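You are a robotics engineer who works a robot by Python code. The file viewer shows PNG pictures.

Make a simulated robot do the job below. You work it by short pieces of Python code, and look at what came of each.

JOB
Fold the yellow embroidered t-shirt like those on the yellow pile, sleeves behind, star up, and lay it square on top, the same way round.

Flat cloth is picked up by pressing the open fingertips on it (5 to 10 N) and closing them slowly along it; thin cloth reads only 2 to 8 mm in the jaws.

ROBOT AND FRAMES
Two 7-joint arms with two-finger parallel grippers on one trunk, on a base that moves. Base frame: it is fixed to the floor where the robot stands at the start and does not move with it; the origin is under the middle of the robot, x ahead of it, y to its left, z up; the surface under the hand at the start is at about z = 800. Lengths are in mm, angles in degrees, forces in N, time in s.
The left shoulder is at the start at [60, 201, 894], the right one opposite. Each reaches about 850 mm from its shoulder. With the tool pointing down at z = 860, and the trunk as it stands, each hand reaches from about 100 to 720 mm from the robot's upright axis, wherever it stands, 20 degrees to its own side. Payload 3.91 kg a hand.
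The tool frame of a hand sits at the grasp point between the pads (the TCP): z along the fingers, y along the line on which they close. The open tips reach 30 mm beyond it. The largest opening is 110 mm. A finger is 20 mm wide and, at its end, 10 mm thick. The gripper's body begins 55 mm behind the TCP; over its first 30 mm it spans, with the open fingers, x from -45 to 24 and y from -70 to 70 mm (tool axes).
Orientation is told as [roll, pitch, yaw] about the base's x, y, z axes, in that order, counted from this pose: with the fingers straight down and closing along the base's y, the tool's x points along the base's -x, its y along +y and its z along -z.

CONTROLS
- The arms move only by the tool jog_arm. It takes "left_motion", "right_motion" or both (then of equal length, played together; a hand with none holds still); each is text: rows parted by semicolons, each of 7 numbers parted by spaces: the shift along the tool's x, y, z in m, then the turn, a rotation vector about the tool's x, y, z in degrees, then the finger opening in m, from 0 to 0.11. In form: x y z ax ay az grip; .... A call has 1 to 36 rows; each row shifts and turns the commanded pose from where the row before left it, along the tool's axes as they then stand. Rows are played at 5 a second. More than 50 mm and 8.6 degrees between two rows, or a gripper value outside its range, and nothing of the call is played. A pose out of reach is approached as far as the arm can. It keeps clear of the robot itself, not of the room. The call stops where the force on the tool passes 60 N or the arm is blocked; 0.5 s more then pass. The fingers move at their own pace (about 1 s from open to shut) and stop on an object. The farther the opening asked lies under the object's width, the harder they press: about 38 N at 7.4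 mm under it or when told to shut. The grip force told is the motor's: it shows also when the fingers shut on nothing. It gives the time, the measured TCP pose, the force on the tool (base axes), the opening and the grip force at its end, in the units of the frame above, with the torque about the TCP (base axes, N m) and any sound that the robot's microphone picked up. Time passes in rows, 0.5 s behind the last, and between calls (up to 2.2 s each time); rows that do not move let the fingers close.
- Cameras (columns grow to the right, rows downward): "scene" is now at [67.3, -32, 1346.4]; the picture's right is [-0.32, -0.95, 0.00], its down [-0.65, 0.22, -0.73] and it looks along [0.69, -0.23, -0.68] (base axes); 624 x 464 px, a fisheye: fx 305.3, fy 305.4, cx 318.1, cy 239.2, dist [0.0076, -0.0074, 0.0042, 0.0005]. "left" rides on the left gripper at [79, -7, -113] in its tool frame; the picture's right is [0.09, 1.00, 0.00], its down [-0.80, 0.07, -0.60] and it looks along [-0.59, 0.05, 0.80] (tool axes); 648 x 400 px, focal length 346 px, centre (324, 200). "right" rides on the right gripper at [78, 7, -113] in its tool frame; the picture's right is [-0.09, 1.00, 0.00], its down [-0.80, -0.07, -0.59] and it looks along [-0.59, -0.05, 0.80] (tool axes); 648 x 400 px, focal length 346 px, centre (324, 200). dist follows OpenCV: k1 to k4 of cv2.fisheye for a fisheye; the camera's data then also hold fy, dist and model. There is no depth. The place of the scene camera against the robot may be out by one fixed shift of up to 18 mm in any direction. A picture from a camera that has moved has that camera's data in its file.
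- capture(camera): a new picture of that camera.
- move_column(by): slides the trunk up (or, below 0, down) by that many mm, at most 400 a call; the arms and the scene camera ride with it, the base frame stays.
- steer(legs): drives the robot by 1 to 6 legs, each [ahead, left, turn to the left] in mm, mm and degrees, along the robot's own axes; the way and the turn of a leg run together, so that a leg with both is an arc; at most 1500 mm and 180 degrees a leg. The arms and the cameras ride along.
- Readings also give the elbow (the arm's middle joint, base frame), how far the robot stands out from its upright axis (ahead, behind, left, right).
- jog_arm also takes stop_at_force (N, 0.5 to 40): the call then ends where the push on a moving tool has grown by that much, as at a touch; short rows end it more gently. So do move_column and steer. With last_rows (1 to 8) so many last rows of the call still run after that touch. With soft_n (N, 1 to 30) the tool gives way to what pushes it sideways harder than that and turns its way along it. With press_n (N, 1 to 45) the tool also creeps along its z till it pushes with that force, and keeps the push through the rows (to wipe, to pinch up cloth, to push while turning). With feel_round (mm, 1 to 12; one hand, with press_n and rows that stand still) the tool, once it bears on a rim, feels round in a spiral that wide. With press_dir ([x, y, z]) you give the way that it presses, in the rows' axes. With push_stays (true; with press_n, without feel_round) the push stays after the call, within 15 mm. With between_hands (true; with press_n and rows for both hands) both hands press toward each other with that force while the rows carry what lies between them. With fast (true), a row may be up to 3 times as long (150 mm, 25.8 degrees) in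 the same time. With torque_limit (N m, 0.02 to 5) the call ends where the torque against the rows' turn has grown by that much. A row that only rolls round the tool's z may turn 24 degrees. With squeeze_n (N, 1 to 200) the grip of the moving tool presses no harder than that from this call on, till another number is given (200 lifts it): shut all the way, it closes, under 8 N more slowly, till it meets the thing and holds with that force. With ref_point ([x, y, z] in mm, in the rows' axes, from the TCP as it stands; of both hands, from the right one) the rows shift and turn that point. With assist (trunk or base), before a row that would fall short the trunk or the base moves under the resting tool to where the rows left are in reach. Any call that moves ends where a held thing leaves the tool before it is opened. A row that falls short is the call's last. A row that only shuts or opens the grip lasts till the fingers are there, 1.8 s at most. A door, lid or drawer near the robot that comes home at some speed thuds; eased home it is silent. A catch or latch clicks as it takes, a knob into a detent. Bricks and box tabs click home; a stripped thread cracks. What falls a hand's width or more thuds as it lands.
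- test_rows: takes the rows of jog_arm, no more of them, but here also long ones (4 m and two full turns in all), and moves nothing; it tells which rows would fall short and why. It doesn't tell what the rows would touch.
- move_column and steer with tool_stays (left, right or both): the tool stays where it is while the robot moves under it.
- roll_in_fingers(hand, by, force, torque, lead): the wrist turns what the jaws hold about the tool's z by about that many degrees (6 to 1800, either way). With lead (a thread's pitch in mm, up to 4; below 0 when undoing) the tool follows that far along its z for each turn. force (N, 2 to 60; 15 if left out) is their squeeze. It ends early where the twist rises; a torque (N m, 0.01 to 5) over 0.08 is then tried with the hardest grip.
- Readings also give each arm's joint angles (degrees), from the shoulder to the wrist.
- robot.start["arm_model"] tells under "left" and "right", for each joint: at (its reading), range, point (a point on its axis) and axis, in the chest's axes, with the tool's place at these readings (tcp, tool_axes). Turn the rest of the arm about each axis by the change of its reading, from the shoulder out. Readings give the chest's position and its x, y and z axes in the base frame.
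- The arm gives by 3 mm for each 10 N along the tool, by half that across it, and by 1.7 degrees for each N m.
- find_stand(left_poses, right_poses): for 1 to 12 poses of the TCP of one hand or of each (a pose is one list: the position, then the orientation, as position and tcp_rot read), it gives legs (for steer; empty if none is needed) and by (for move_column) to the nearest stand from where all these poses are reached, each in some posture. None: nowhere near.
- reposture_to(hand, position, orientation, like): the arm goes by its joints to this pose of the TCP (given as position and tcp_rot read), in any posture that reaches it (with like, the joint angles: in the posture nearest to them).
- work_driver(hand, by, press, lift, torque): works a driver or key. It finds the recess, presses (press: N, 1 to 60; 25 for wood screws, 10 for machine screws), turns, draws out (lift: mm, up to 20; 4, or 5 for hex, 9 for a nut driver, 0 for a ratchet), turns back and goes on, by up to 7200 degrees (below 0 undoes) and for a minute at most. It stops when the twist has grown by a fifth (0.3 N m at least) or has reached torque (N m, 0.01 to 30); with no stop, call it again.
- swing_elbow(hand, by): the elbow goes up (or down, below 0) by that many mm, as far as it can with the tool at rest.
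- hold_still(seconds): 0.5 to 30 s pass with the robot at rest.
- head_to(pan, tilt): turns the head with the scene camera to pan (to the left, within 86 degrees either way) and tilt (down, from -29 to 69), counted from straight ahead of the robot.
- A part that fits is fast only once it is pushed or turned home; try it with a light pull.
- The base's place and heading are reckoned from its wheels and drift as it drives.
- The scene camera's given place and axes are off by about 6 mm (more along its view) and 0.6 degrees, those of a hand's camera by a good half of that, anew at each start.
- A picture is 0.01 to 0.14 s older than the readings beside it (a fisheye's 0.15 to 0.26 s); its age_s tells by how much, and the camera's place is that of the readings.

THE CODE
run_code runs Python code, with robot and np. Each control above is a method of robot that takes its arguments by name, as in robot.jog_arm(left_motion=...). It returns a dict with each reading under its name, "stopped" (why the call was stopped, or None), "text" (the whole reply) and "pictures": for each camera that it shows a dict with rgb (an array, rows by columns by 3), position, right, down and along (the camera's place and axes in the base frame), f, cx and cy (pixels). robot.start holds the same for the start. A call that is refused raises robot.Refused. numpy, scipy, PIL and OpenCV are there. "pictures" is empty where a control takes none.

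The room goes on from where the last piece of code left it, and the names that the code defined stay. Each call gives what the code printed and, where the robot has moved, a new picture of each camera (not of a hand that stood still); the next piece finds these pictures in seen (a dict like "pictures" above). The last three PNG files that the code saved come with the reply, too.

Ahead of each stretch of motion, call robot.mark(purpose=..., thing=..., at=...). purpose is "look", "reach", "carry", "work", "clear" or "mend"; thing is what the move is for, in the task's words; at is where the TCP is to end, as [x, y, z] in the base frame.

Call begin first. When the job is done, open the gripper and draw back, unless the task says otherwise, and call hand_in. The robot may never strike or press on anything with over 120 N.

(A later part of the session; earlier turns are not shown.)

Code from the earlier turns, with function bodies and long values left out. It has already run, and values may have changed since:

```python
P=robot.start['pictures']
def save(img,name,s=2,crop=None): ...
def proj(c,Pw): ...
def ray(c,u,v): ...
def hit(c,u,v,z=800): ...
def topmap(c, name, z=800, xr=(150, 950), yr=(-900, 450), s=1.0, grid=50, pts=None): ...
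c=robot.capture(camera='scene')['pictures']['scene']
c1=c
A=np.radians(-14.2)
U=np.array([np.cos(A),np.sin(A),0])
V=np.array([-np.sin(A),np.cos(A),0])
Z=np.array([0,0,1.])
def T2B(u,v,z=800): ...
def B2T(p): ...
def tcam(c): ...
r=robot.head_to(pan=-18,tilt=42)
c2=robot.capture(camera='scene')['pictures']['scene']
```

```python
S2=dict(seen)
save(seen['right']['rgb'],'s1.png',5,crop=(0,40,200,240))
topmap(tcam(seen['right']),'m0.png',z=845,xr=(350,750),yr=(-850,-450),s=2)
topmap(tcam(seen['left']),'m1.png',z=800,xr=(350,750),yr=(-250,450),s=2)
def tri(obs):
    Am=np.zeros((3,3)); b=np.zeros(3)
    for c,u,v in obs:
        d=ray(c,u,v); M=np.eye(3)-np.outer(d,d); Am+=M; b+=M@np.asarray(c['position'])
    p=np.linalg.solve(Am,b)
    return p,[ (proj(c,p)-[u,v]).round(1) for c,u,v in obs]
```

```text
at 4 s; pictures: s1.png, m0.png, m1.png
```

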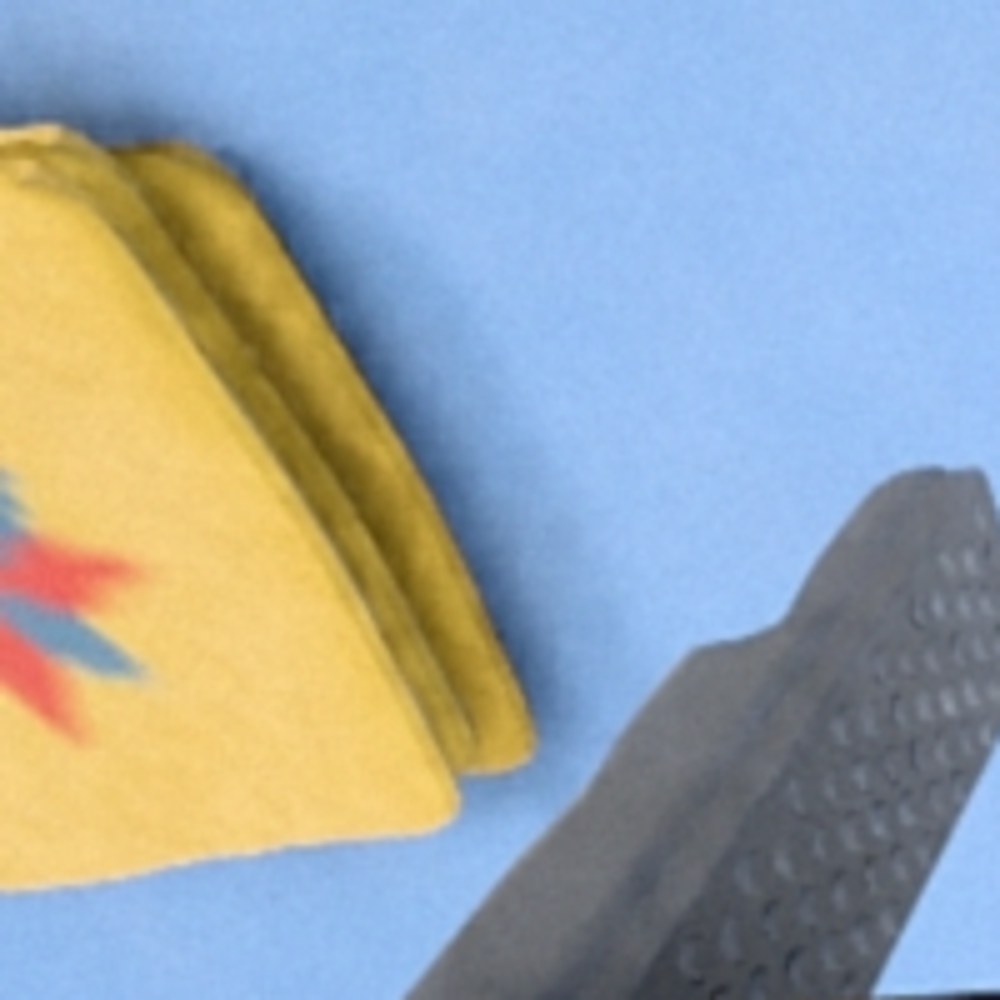

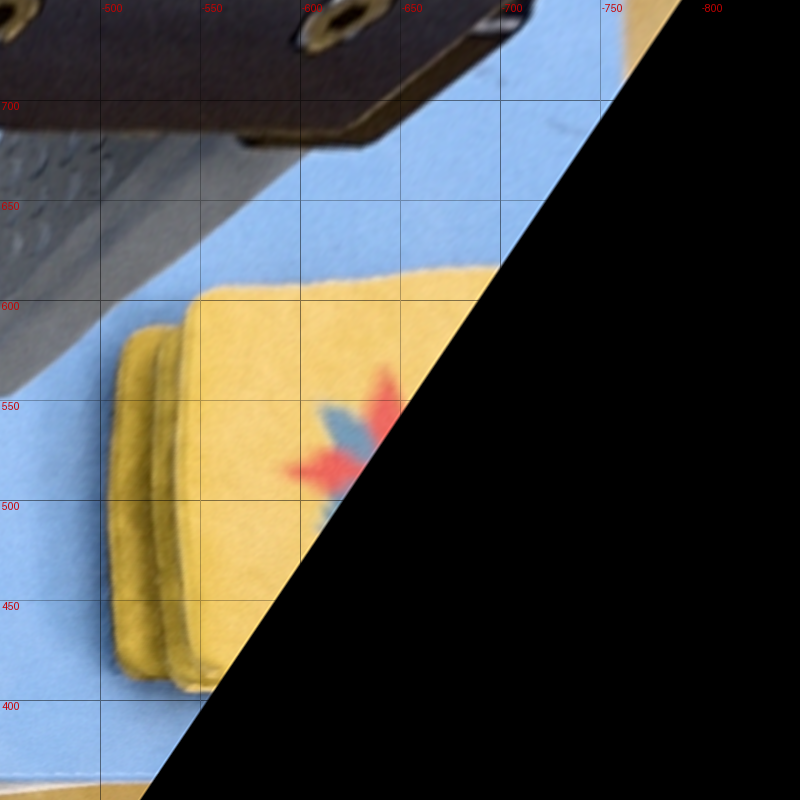

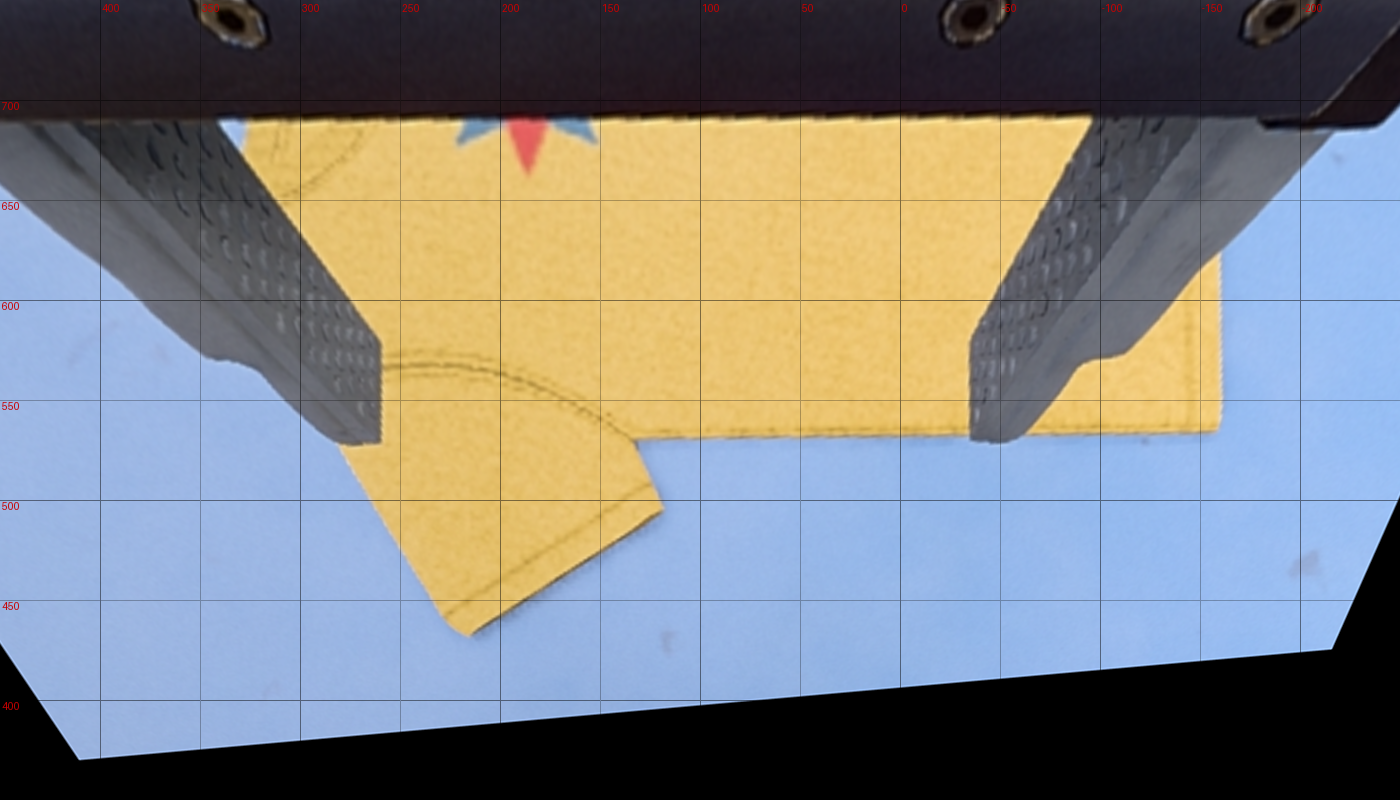

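```python
from scipy.spatial.transform import Rotation as Rot, Slerp
from scipy.optimize import least_squares
R0=np.diag([-1.,1,-1])
RT=Rot.from_euler('z',A).as_matrix()
def rpy2R(rpy): return Rot.from_euler('xyz',rpy,degrees=True).as_matrix()@R0
def R2rpy(R): return Rot.from_matrix(R@R0.T).as_euler('xyz',degrees=True)
def ori(yaw=0,ru=0,rv=0):
    # table frame: yaw about z, then tilt about u, then about v
    return RT@Rot.from_euler('y',rv,degrees=True).as_matrix()@Rot.from_euler('x',ru,degrees=True).as_matrix()@Rot.from_euler('z',yaw,degrees=True).as_matrix()@R0
last=r
def pose(h,rr=None):
    rr=rr or last
    return np.array(rr[h+'_position'],float),rpy2R(rr[h+'_tcp_rot'])
def rows_from(p0,R_,seq):
    out=[]; p=p0; R=R_
    for (q,Q,g) in seq:
        d=R.T@(q-p)/1000; w=Rot.from_matrix(R.T@Q).as_rotvec(degrees=True)
        out.append(' '.join('%.5f'%x for x in d)+' '+' '.join('%.3f'%x for x in w)+' %.4f'%(g/1000))
        p=q; R=Q
    return '; '.join(out)
def show(rr):
    print('t',rr['clock'],'stopped:',rr['stopped'])
    for h in ('left','right'):
        print(h,'T',B2T(rr[h+'_position']).round(1),'rot',rr[h+'_tcp_rot'],'F',rr[h+'_contact_force'],'open',rr[h+'_opening'],'gf',rr[h+'_finger_force'],'q',rr[h+'_joint angles'],'elb',B2T(rr[h+'_elbow']).round())
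    b=rr['robot x, y, heading']; print('base T',B2T([b[0],b[1],0]).round(1)[:2],b[2],'chest z',rr['chest position'][2])
    ex=[l for l in rr['text'].split('\n') if not any(l.startswith(k) for k in ('clock','left_','right_','trunk travel','robot x','stands out','chest ','head pan'))]
    if ex: print('\n'.join(ex))
def jog(L=None,Rr=None,test=False,**kw):
    global last
    a={}
    if L is not None: a['left_motion']=rows_from(*pose('left'),L)
    if Rr is not None: a['right_motion']=rows_from(*pose('right'),Rr)
    if test:
        t=robot.test_rows(**a); print(t['text']); return t
    last=robot.jog_arm(**a,**kw); show(last); return last
AM=robot.start['arm_model']
def fk(h,q):
    m=AM[h]; Rr=np.eye(3); t=np.zeros(3); pts=[]
    for i in range(7):
        p=np.array(m['point'][i]); ax=np.array(m['axis'][i]); ax=ax/np.linalg.norm(ax)
        pts.append(Rr@p+t)
        Ri=Rot.from_rotvec(ax*np.radians(q[i]-m['at'][i])).as_matrix()
        t=t+Rr@(p-Ri@p); Rr=Rr@Ri
    return Rr@np.array(m['tcp'])+t, Rr@np.array(m['tool_axes']).T, np.array(pts)
def ik(h,p,R,stand,q0,w=0.02):
    # stand: u,v,heading(table),chest z
    Rc=Rot.from_euler('z',A+np.radians(stand[2])).as_matrix(); pc=T2B(stand[0],stand[1],stand[3])
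    pl=Rc.T@(p-pc); Rl=Rc.T@R
    lo,hi=np.array(AM[h]['range']).T
    q0=np.clip(q0,lo+1,hi-1)
    def f(q):
        a,b,_=fk(h,q); return np.r_[a-pl,200*Rot.from_matrix(b@Rl.T).as_rotvec(),w*(q-q0)]
    s=least_squares(f,q0,bounds=(lo,hi)); a,b,pts=fk(h,s.x)
    return s.x,np.linalg.norm(s.fun[:6]),np.array([B2T(Rc@x+pc) for x in pts])
for cz in (894,960,1020,1080):
  for h,v,yaw in (('left',295,-90),('right',-140,90)):
    q0=np.array(last[h+'_joint angles'])
    for (u,z) in ((815,828),(760,1240),(420,845)):
        q,e,pts=ik(h,T2B(u,v,z),ori(yaw),(135,78,0,cz),q0)
        print(cz,h,u,z,q.round(),round(e,1))
```

```text
894 left 815 828 [ -2.  67.   8.  23. -27.  92. -86.] 0.0
894 left 760 1240 [-20.  45. -24.   2.  -5. 115. -91.] 108.0
894 left 420 845 [-24.  -4. -13. 130. -24.  60. -66.] 0.0
894 right 815 828 [ -1.  67.  10.  23. -29.  92. -86.] 0.0
894 right 760 1240 [-20.  45. -24.   2.  -5. 115. -92.] 107.9
894 right 420 845 [-20.  -4. -10. 130. -24.  59. -67.] 0.0
960 left 815 828 [  2.  68.  10.  31. -29.  82. -83.] 0.0
960 left 760 1240 [-18.  48. -26.   5.  -1. 115. -91.] 73.9
960 left 420 845 [ -9.   6.  -5. 136. -29.  43. -64.] 0.0
960 right 815 828 [  2.  69.  11.  31. -31.  83. -83.] 0.0
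960 right 760 1240 [-17.  48. -26.   5.  -1. 115. -92.] 73.8
960 right 420 845 [ -5.   6.  -1. 136. -30.  43. -63.] 0.0
1020 left 815 828 [  4.  72.  10.  34. -31.  76. -83.] 0.0
1020 left 760 1240 [-16.  51. -25.   7.  -1. 115. -91.] 45.4
1020 left 420 845 [  6.  18.   5. 139. -46.  31. -49.] 0.0
1020 right 815 828 [  4.  72.  12.  34. -32.  76. -82.] 0.0
1020 right 760 1240 [-15.  51. -25.   7.  -1. 115. -92.] 45.3
1020 right 420 845 [  9.  18.   8. 139. -47.  31. -48.] 0.0
1080 left 815 828 [  5.  78.  10.  33. -31.  71. -83.] 0.0
1080 left 760 1240 [-13.  55. -23.   8.  -2. 115. -91.] 19.3
1080 left 420 845 [  7.  33.   1. 139. -74.  21. -24.] 0.0
1080 right 815 828 [  6.  78.  11.  33. -33.  71. -82.] 0.0
1080 right 760 1240 [-13.  55. -23.   8.  -2. 115. -92.] 19.2
1080 right 420 845 [ 12.  33.   6. 139. -76.  24. -23.] 0.0
at 4 s; pictures: none, as the robot has not moved
```

```python
def tipPose(u,v,z,R):  # TCP for a given fingertip place
    return T2B(u,v,z)-30*R[:,2]
print(ori(-90,0,-30)[:,2]@U)
for cz in (980,1020,1060,1100):
    h,v,yaw='left',290,-90
    q0=np.array(last[h+'_joint angles'])
    for (u,z,t) in ((817,800,0),(815,1000,10),(830,1190,35),(860,1190,45),(700,1050,35),(465,815,20),(465,815,10),(640,805,0)):
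        R=ori(yaw,0,-t)
        q,e,pts=ik(h,tipPose(u,v,z,R),R,(135,74,0,cz),q0); q0=q
        print(cz,u,z,t,q.round(),round(e,1))
```

```text
0.4999999999999999
980 817 800 0 [  2.  70.   9.  31. -29.  81. -83.] 0.0
980 815 1000 10 [ -5.  55.  10.  26. -30.  91. -84.] 0.0
980 830 1190 35 [-12.  46.  10.  17. -33.  86. -87.] 0.0
980 860 1190 45 [-10.  40.  10.  31. -34.  68. -82.] 0.0
980 700 1050 35 [ -6.  13.   6.  91. -34.  48. -67.] 0.0
980 465 815 20 [ -5.   8.  -3. 145. -71.  20. -25.] 0.1
980 465 815 10 [  1.  11.   4. 137. -45.  30. -50.] 0.0
980 640 805 0 [  6.  39.  10.  92. -33.  55. -68.] 0.0
1020 817 800 0 [  3.  73.  10.  33. -30.  77. -83.] 0.0
1020 815 1000 10 [ -2.  54.  11.  36. -30.  84. -82.] 0.0
1020 830 1190 35 [ -8.  39.  12.  36. -34.  75. -81.] 0.0
1020 860 1190 45 [ -7.  37.  12.  44. -36.  60. -78.] 0.0
1020 700 1050 35 [ -3.  15.   7.  97. -38.  41. -63.] 0.0
1020 465 815 20 [  19.   20.   18.  146. -106.   25.    6.] 0.1
1020 465 815 10 [ 26.  22.  27. 138. -72.  31. -27.] 0.0
1020 640 805 0 [ 23.  48.  33.  93. -54.  59. -54.] 0.0
1060 817 800 0 [  5.  76.  10.  33. -31.  73. -83.] 0.0
1060 815 1000 10 [ -0.  54.  11.  43. -31.  77. -80.] 0.0
1060 830 1190 35 [ -5.  37.  13.  47. -35.  67. -78.] 0.0
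1060 860 1190 45 [ -4.  36.  12.  53. -37.  52. -75.] 0.0
1060 700 1050 35 [ -2.  17.   6. 101. -43.  35. -59.] 0.0
1060 465 815 20 [  36.   35.   32.  146. -122.   38.   15.] 0.1
1060 465 815 10 [ 35.  34.  35. 139. -93.  37. -10.] 0.0
1060 640 805 0 [ 31.  57.  43.  93. -67.  62. -48.] 0.0
1100 817 800 0 [  6.  81.   9.  31. -31.  70. -83.] 0.0
1100 815 1000 10 [  1.  55.  11.  47. -31.  71. -79.] 0.0
1100 830 1190 35 [ -3.  36.  12.  55. -35.  60. -75.] 0.0
1100 860 1190 45 [ -3.  36.  10.  60. -39.  45. -71.] 0.0
1100 700 1050 35 [ -4.  20.   2. 105. -47.  28. -53.] 0.0
1100 465 815 20 [-24.  50. -37. 144. -16. -29. -75.] 0.0
1100 465 815 10 [-21.  44. -33. 137. -18.  -8. -75.] 0.0
1100 640 805 0 [ -8.  55. -19.  92.  -9.  34. -85.] 0.0
at 4 s; pictures: none, as the robot has not moved
```

```python
robot.mark(purpose="reach", thing="yellow t-shirt, far fold line", at=T2B(817,290,830).round().tolist())
last=robot.move_column(by=86,tool_stays='both'); 
last=robot.steer(legs=[[134,75,0]]); show(last)
last=robot.head_to(pan=0,tilt=48)
c3=robot.capture(camera='scene')['pictures']['scene']
topmap(tcam(c3),'m0.png',xr=(300,1100),yr=(-400,600),s=1.3)
```

```text
t 7.7 stopped: None
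left T [ 567.4  175.7 1071.4] rot [0.0, 0.2, -14.1] F [-0.3, 0.3, -0.1] open 109.9 gf 0.1 q [-27.3, 20.5, 0.7, 82.6, -17.9, 86.8, 30.5] elb [ 297.  333. 1295.]
right T [ 538.7 -110.6 1140.4] rot [0.0, 0.2, -14.1] F [0.3, -0.1, 0.2] open 109.9 gf 0.0 q [-22.4, 10.2, -0.1, 78.5, -18.7, 98.7, 20.6] elb [ 249. -220. 1299.]
base T [135.8  74.4] -13.9 chest z 978.8
at 9 s; pictures: scene, right, left, m0.png
```

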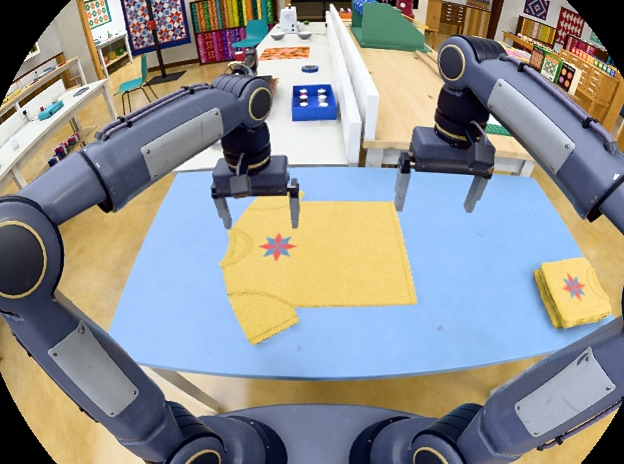

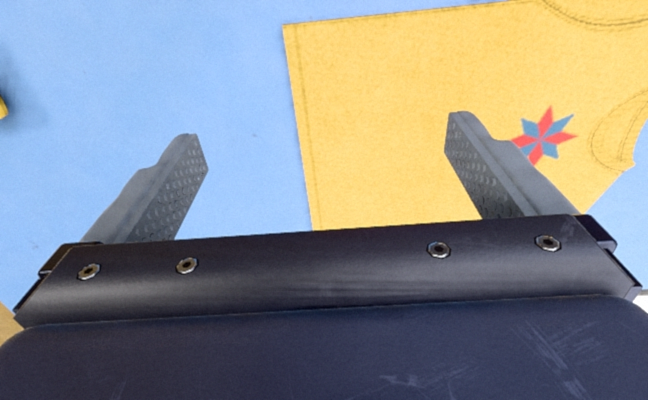

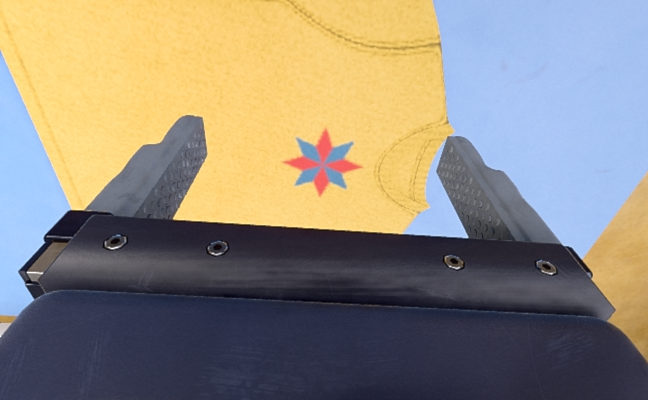

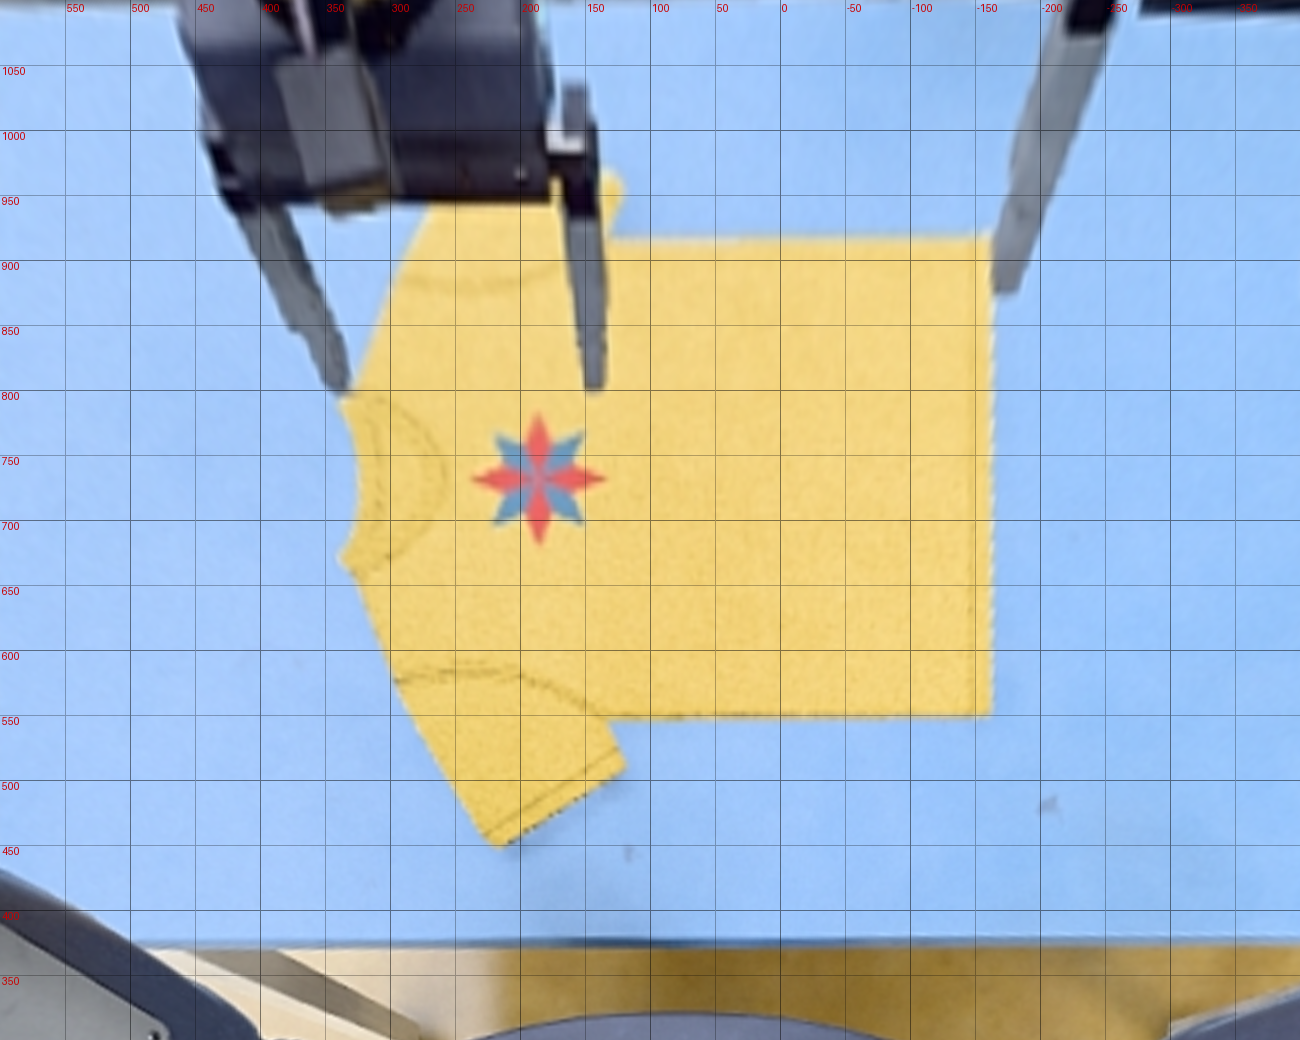

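```python
S3=dict(seen)
topmap(tcam(seen['left']),'m0.png',xr=(500,900),yr=(-250,450),s=2)
topmap(tcam(seen['right']),'m1.png',xr=(500,900),yr=(-250,450),s=2)
def star(c):
    im=c['rgb'].astype(int); m=(im[...,0]>190)&(im[...,1]<130)&(im[...,2]<140)&(im[...,2]>55)
    return m
p,e=tri([(seen['left'],322.3,164.3),(seen['right'],540.5,138.5)]); print(B2T(p),e)
p,e=tri([(S2['right'],351.5,123),(seen['right'],282.5,25),(P['right'],251.5,92.5),(S2['left'],95,112.5)]); print(B2T(p),e)
topmap(tcam(c3),'m2.png',z=845,xr=(350,750),yr=(-900,-450),s=2)
```

```text
[709.00693389 185.98913321 805.86603251] [array([ 0. , -1.1]), array([0.1, 1. ])]
[ 531.48364173 -158.63607957  801.23548056] [array([-1.3,  1.4]), array([-0.2,  0.6]), array([2.6, 0.8]), array([-1.6, -2.6])]
at 9 s; pictures: m0.png, m1.png, m2.png
```

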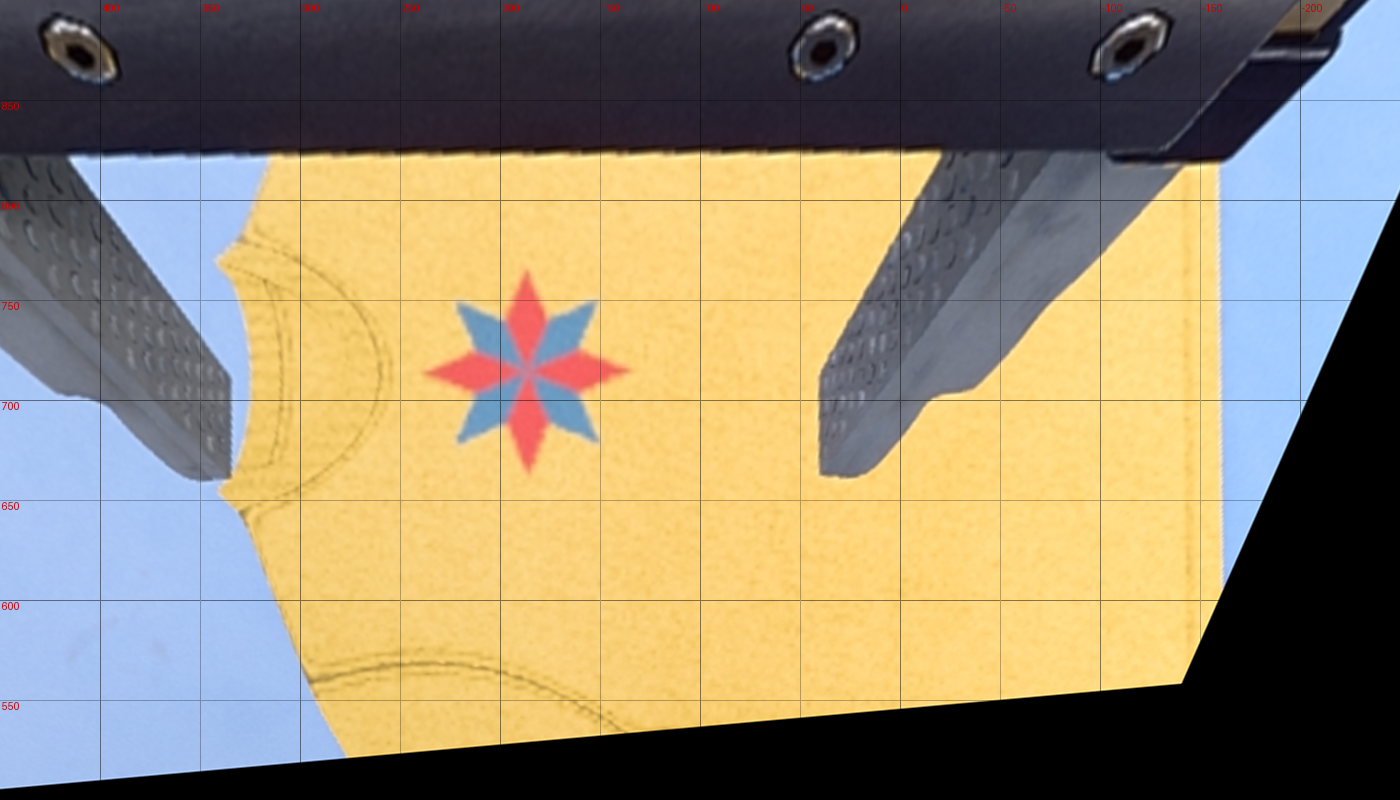

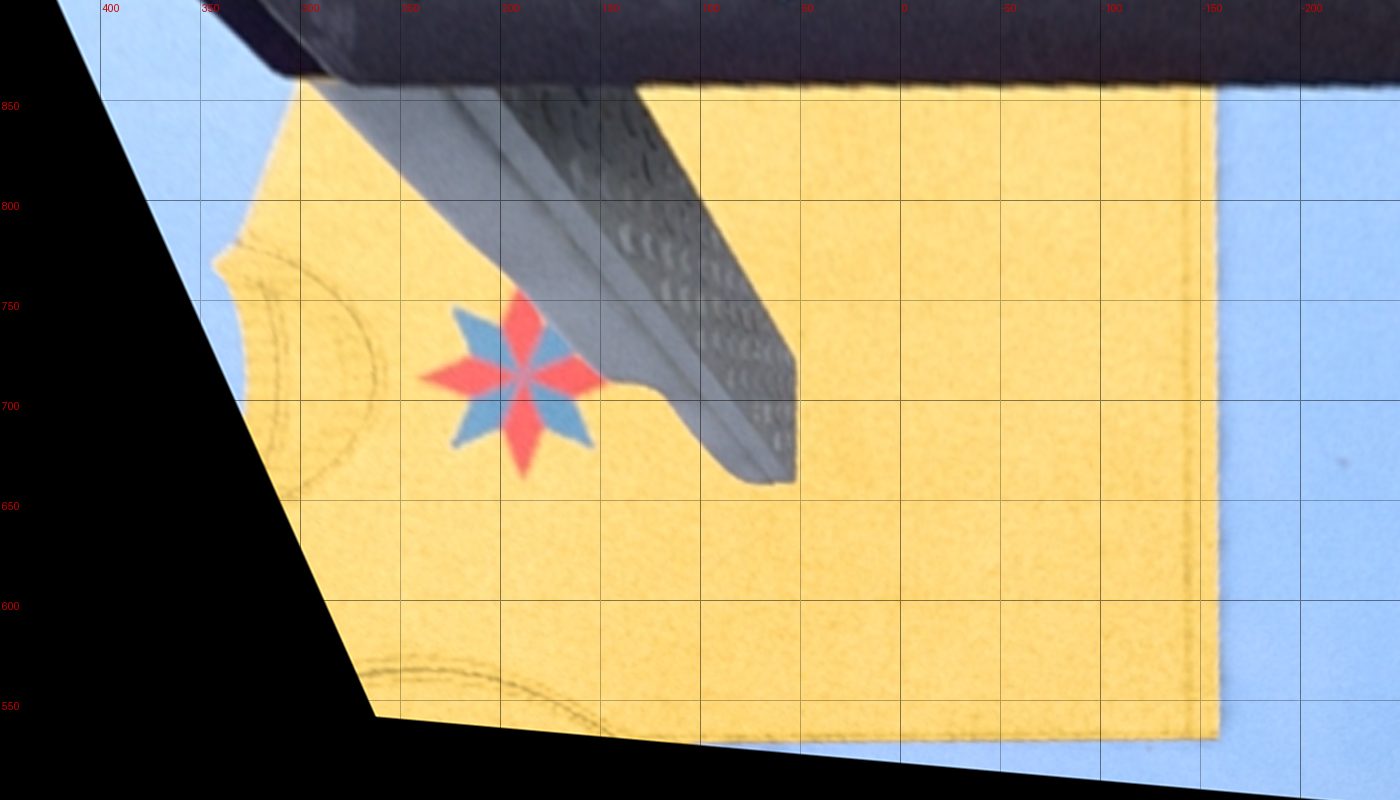

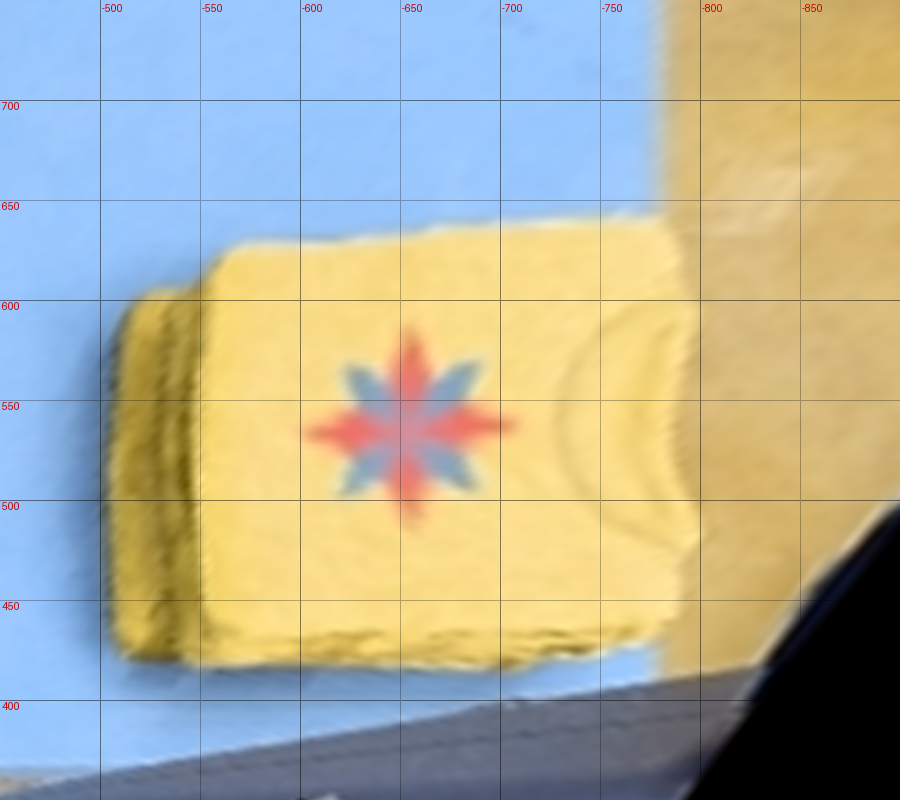

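```python
def ease(n,a=0.25):
    # trapezoid speed profile, n samples ending at 1
    t=np.linspace(0,1,400); s=np.minimum(1,np.minimum(t/a+0.15,(1-t)/a+0.15)); s=np.cumsum(s); s=(s-s[0])/(s[-1]-s[0])
    return np.interp(np.arange(1,n+1)/n,t,s)
def bez(pts,s):
    pts=[np.asarray(p,float) for p in pts]
    while len(pts)>1: pts=[(1-s)*a+s*b for a,b in zip(pts[:-1],pts[1:])]
    return pts[0]
def path(h,ctrl,R1,g,n,g0=None,start=None):
    p0,Ra=start or pose(h)
    w=Rot.from_matrix(R1@Ra.T).as_rotvec()
    pts=[p0]+list(ctrl)
    ss=np.linspace(0,1,300); C=np.array([bez(pts,s) for s in ss]); Ls=np.r_[0,np.cumsum(np.linalg.norm(np.diff(C,axis=0),axis=1))]
    out=[]
    for s in ease(n):
        t=np.interp(s*Ls[-1],Ls,ss) if Ls[-1]>1e-6 else s
        out.append((bez(pts,t),Rot.from_rotvec(w*s).as_matrix()@Ra,g))
    return out
def chk(h,seq):
    p,R=pose(h); md=ma=0
    for q,Q,g in seq:
        md=max(md,np.linalg.norm(q-p)); ma=max(ma,Rot.from_matrix(R.T@Q).magnitude()*57.3); p,R=q,Q
    return round(md,1),round(ma,1)
L=path('left',[T2B(813,290,980),T2B(813,290,862)],ori(-90),50,15)
Rr=path('right',[T2B(815,-140,1000),T2B(815,-140,862)],ori(90),50,15)
print(chk('left',L),chk('right',Rr))
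t=jog(L,Rr,test=True)
```

```text
(np.float64(29.5), 7.3) (np.float64(33.5), 7.3)
every row is in reach
at 9 s; pictures: scene
```

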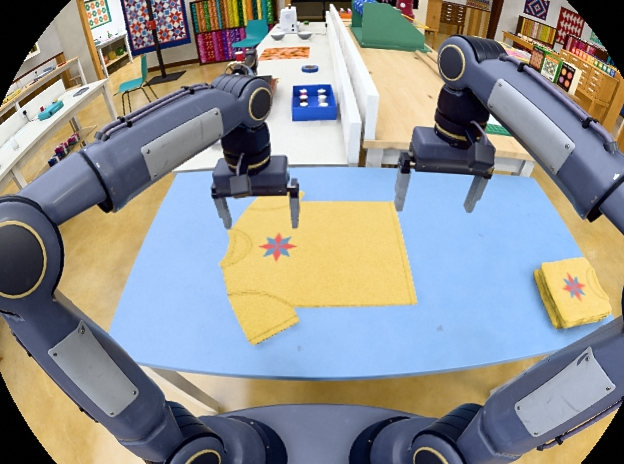

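```python
robot.mark(purpose="reach", thing="yellow t-shirt, far fold line", at=T2B(813,290,830).round().tolist())
jog(L,Rr)
cl=robot.capture(camera='left')['pictures']['left']; cr=robot.capture(camera='right')['pictures']['right']
topmap(tcam(cl),'m0.png',z=803,xr=(680,950),yr=(180,400),s=3,grid=25,pts=[(813,290),(788,290),(838,290)])
topmap(tcam(cr),'m1.png',z=803,xr=(680,950),yr=(-250,-30),s=3,grid=25,pts=[(815,-140),(790,-140),(840,-140)])
```

```text
t 13.2 stopped: None
left T [812.4 290.5 863. ] rot [0.0, -0.1, -104.2] F [0.0, -0.1, 0.1] open 49.7 gf 0.1 q [1.0, 66.2, 9.7, 32.6, -29.1, 83.4, -83.2] elb [ 501.  328. 1105.]
right T [ 814.6 -139.6  862.7] rot [0.2, 0.2, 75.7] F [-0.1, 0.1, 0.2] open 50.4 gf 0.1 q [0.3, 66.8, 7.8, 31.3, -27.5, 83.9, -83.5] elb [ 504. -174. 1103.]
base T [135.8  74.4] -13.9 chest z 978.9
left joints allow a turn about the tool's z of: [90.0, -270.0]
right joints allow a turn about the tool's z of: [270.0, -90.0]
at 13 s; pictures: scene, right, left, m0.png, m1.png
```

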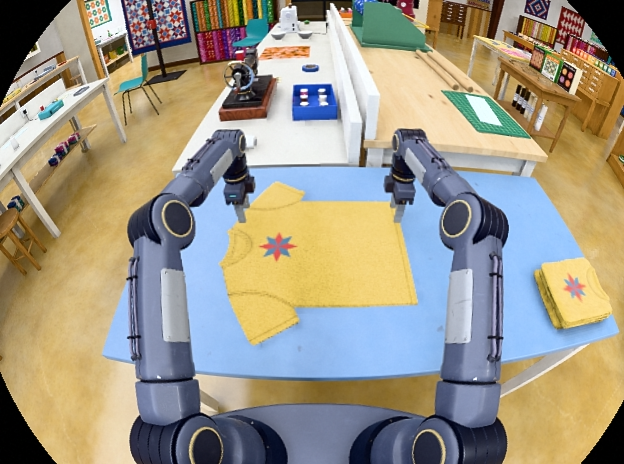

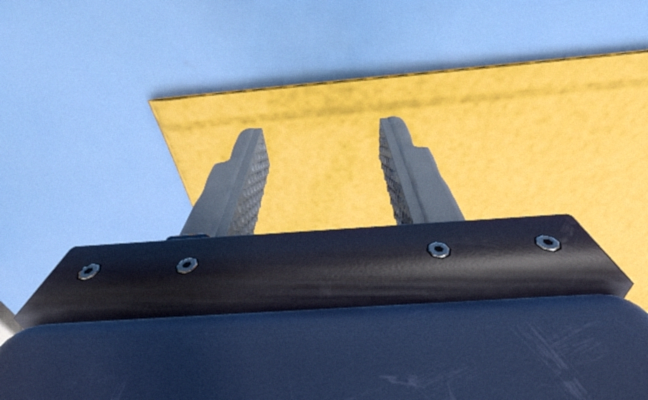

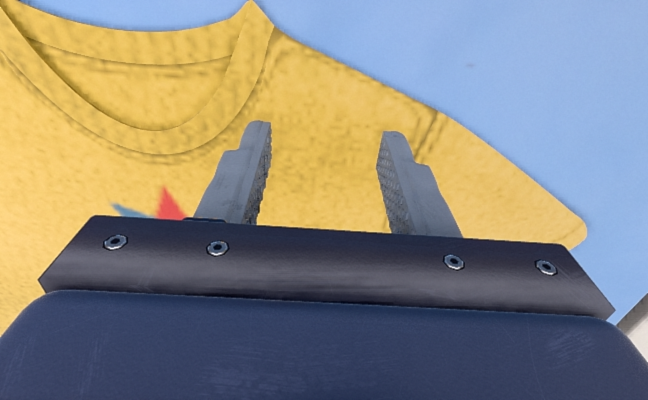

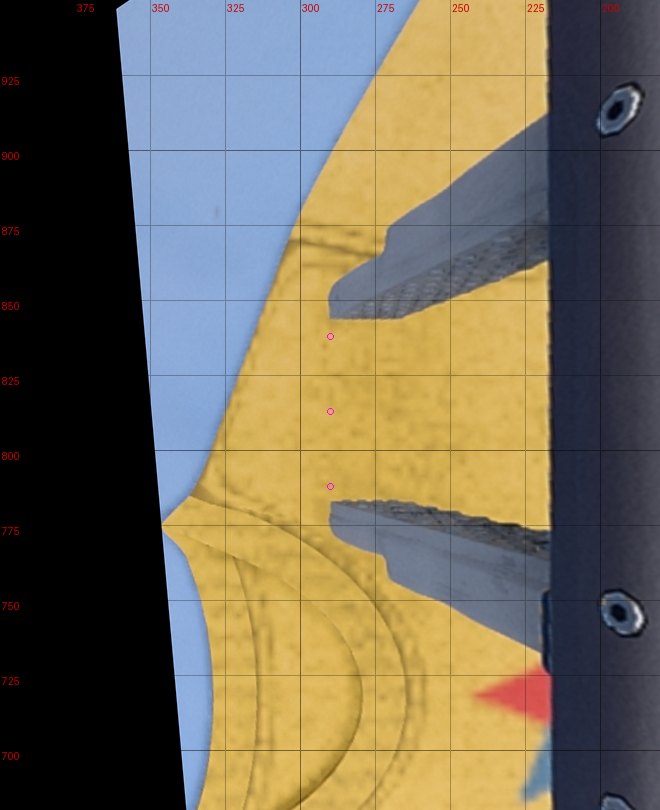

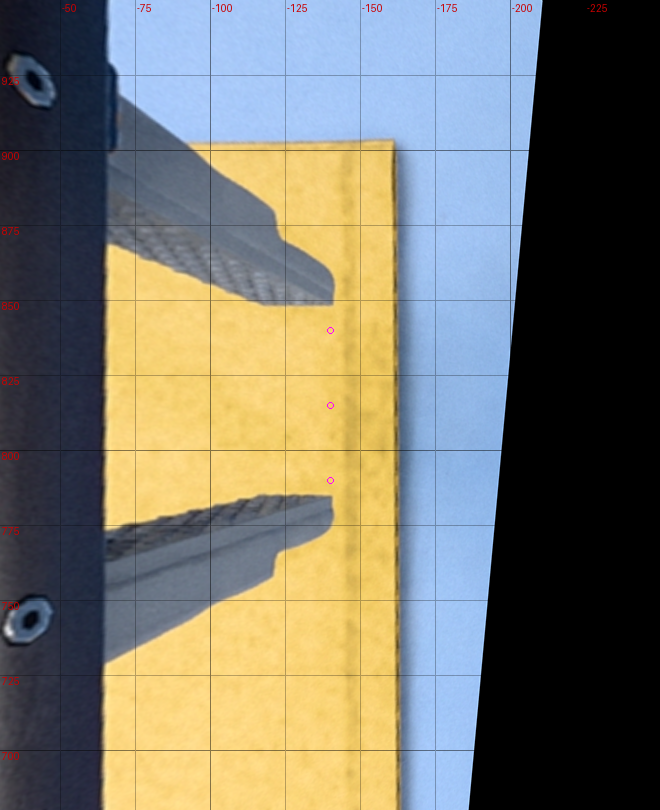

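```python
L=path('left',[T2B(817,296,838)],ori(-90),50,3)
Rr=path('right',[T2B(818,-142,838)],ori(90),50,3)
L+= [L[-1]]*0; 
jog(L,Rr)
def still(gs): return '; '.join('0 0 0 0 0 0 %.4f'%(g/1000) for g in gs)
last=robot.jog_arm(left_motion=still([50]*5),right_motion=still([50]*5),press_n=7); show(last)
```

```text
t 14.3 stopped: None
left T [817.2 296.2 837. ] rot [-0.1, -0.1, -104.2] F [-0.1, -0.2, -0.1] open 49.7 gf 0.1 q [2.1, 68.9, 9.5, 31.4, -29.1, 81.7, -84.0] elb [ 507.  329. 1089.]
right T [ 817.4 -142.2  837.4] rot [-0.2, -0.4, 75.7] F [0.1, 0.0, 0.0] open 50.4 gf 0.1 q [1.6, 68.3, 7.8, 32.5, -27.4, 80.6, -83.7] elb [ 507. -177. 1094.]
base T [135.8  74.4] -13.9 chest z 978.9
left joints allow a turn about the tool's z of: [90.0, -270.0]
right joints allow a turn about the tool's z of: [270.0, -90.0]
t 15.5 stopped: None
left T [817.1 296.2 832.1] rot [-0.1, -0.2, -104.2] F [-1.4, -0.5, 6.6] open 49.7 gf 0.5 q [2.3, 69.5, 9.5, 31.1, -29.1, 81.3, -84.1] elb [ 509.  329. 1086.]
right T [ 817.6 -142.3  832.4] rot [-0.3, -0.3, 75.7] F [-0.1, 0.3, 7.0] open 50.4 gf 0.1 q [1.7, 69.0, 7.8, 32.2, -27.4, 80.1, -83.7] elb [ 508. -177. 1090.]
base T [135.8  74.4] -13.9 chest z 979.0
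left joints allow a turn about the tool's z of: [90.0, -270.0]
right joints allow a turn about the tool's z of: [270.0, -90.0]
at 16 s; pictures: scene, right, left
```

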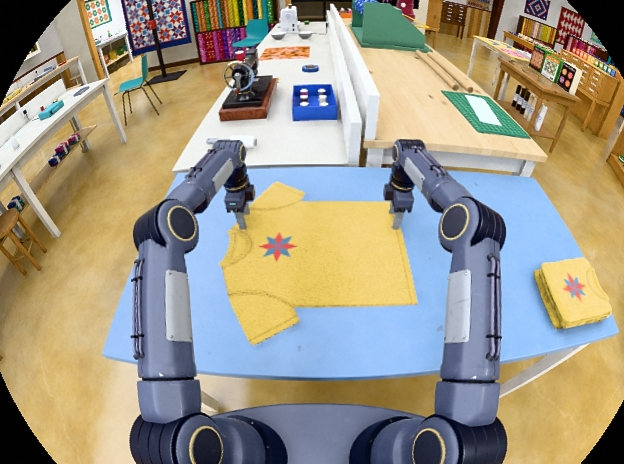

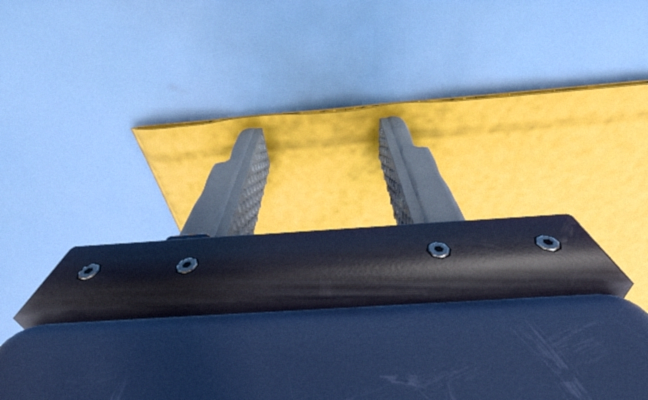

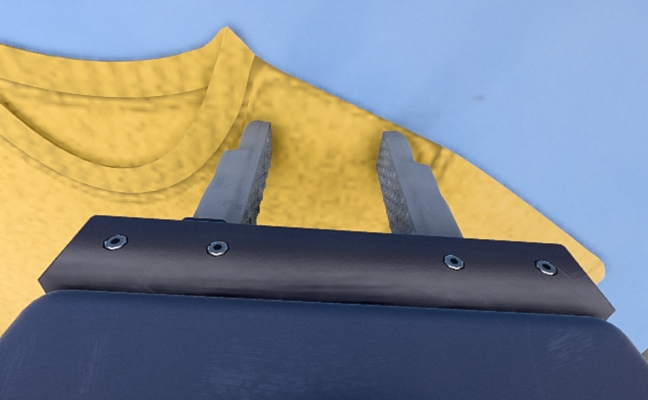

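```python
gs=[45,40,35,30,25,20,15,10,5,0,0,0]
last=robot.jog_arm(left_motion=still(gs),right_motion=still(gs),press_n=7); show(last)
```

```text
t 20.9 stopped: None
left T [817.2 295.8 832.2] rot [0.1, 0.2, -104.1] F [0.9, -0.3, 8.1] open 3.8 gf 38.1 q [2.1, 69.3, 9.2, 31.5, -29.3, 80.9, -83.7] elb [ 508.  329. 1087.]
right T [ 818.  -141.8  832.5] rot [-0.5, -0.1, 75.9] F [1.1, 0.1, 6.6] open 3.1 gf 37.6 q [1.6, 68.8, 7.6, 32.5, -27.6, 79.8, -83.7] elb [ 508. -177. 1091.]
base T [135.8  74.4] -13.9 chest z 978.9
left joints allow a turn about the tool's z of: [90.0, -270.0]
right joints allow a turn about the tool's z of: [270.0, -90.0]
at 21 s; pictures: scene, right, left
```

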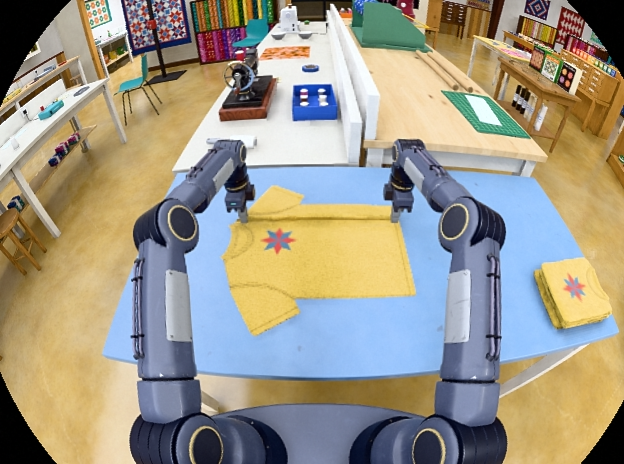

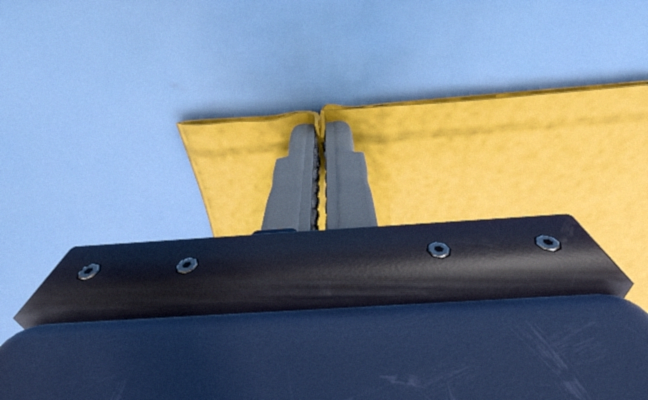

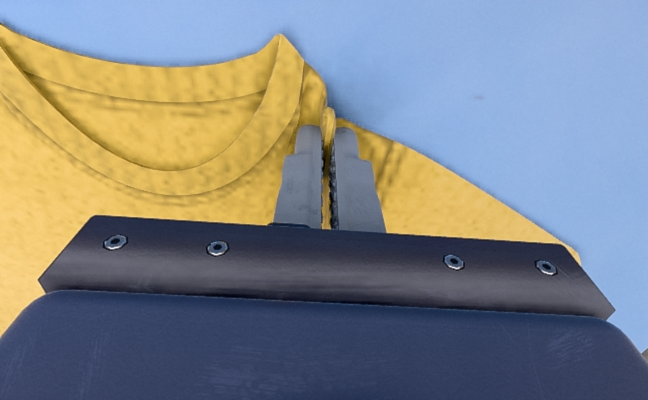

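```python
def tippath(ctrl,yaw,n,g,du=0,v=None,a=0.25,ss_=None):
    # ctrl: list of (u,z,tilt) bezier control points for the fingertip; v fixed
    ss=np.linspace(0,1,400); C=np.array([bez(ctrl,s) for s in ss]); Ls=np.r_[0,np.cumsum(np.linalg.norm(np.diff(C[:,:2],axis=0),axis=1))]
    out=[]
    for s in ease(n,a):
        u,z,t=bez(ctrl,np.interp(s*Ls[-1],Ls,ss)); R=ori(yaw,0,-t); out.append((tipPose(u+du,v,z,R),R,g))
    return out
ctrl=[(817,803,0),(790,950,5),(800,1120,28),(845,1195,42)]
L=tippath(ctrl,-90,22,0,v=296); Rr=tippath(ctrl,90,22,0,du=1,v=-142.5)
print(chk('left',L),chk('right',Rr))
t=robot.test_rows(left_motion=rows_from(*pose('left'),L),right_motion=rows_from(*pose('right'),Rr)); print(t['text'])
if 'every row' in t['text']:
    robot.mark(purpose="work", thing="yellow t-shirt: turn it over, far side folded behind", at=L[-1][0].round().tolist())
    jog(L,Rr)
    c=robot.capture(camera='scene')['pictures']['scene']; save(c['rgb'],'s1.png',3.5,crop=(130,40,510,340))
```

```text
(np.float64(22.2), 3.1) (np.float64(22.2), 3.1)
every row is in reach
t 26.0 stopped: None
left T [ 824.8  296.3 1213.2] rot [42.1, -0.1, -104.3] F [-0.3, -0.4, -0.8] open 3.8 gf 38.3 q [-9.7, 39.0, 10.6, 30.9, -33.3, 72.4, -83.2] elb [ 402.  333. 1238.]
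right T [ 827.4 -143.2 1213.6] rot [-41.8, -0.2, 75.8] F [-0.6, 0.3, -0.6] open 3.1 gf 37.9 q [-10.7, 40.0, 8.6, 29.0, -31.9, 73.3, -83.5] elb [ 406. -178. 1236.]
base T [135.8  74.4] -13.9 chest z 978.8
left joints allow a turn about the tool's z of: [90.0, -260.0]
right joints allow a turn about the tool's z of: [260.0, -90.0]
at 26 s; pictures: scene, right, left, s1.png
```

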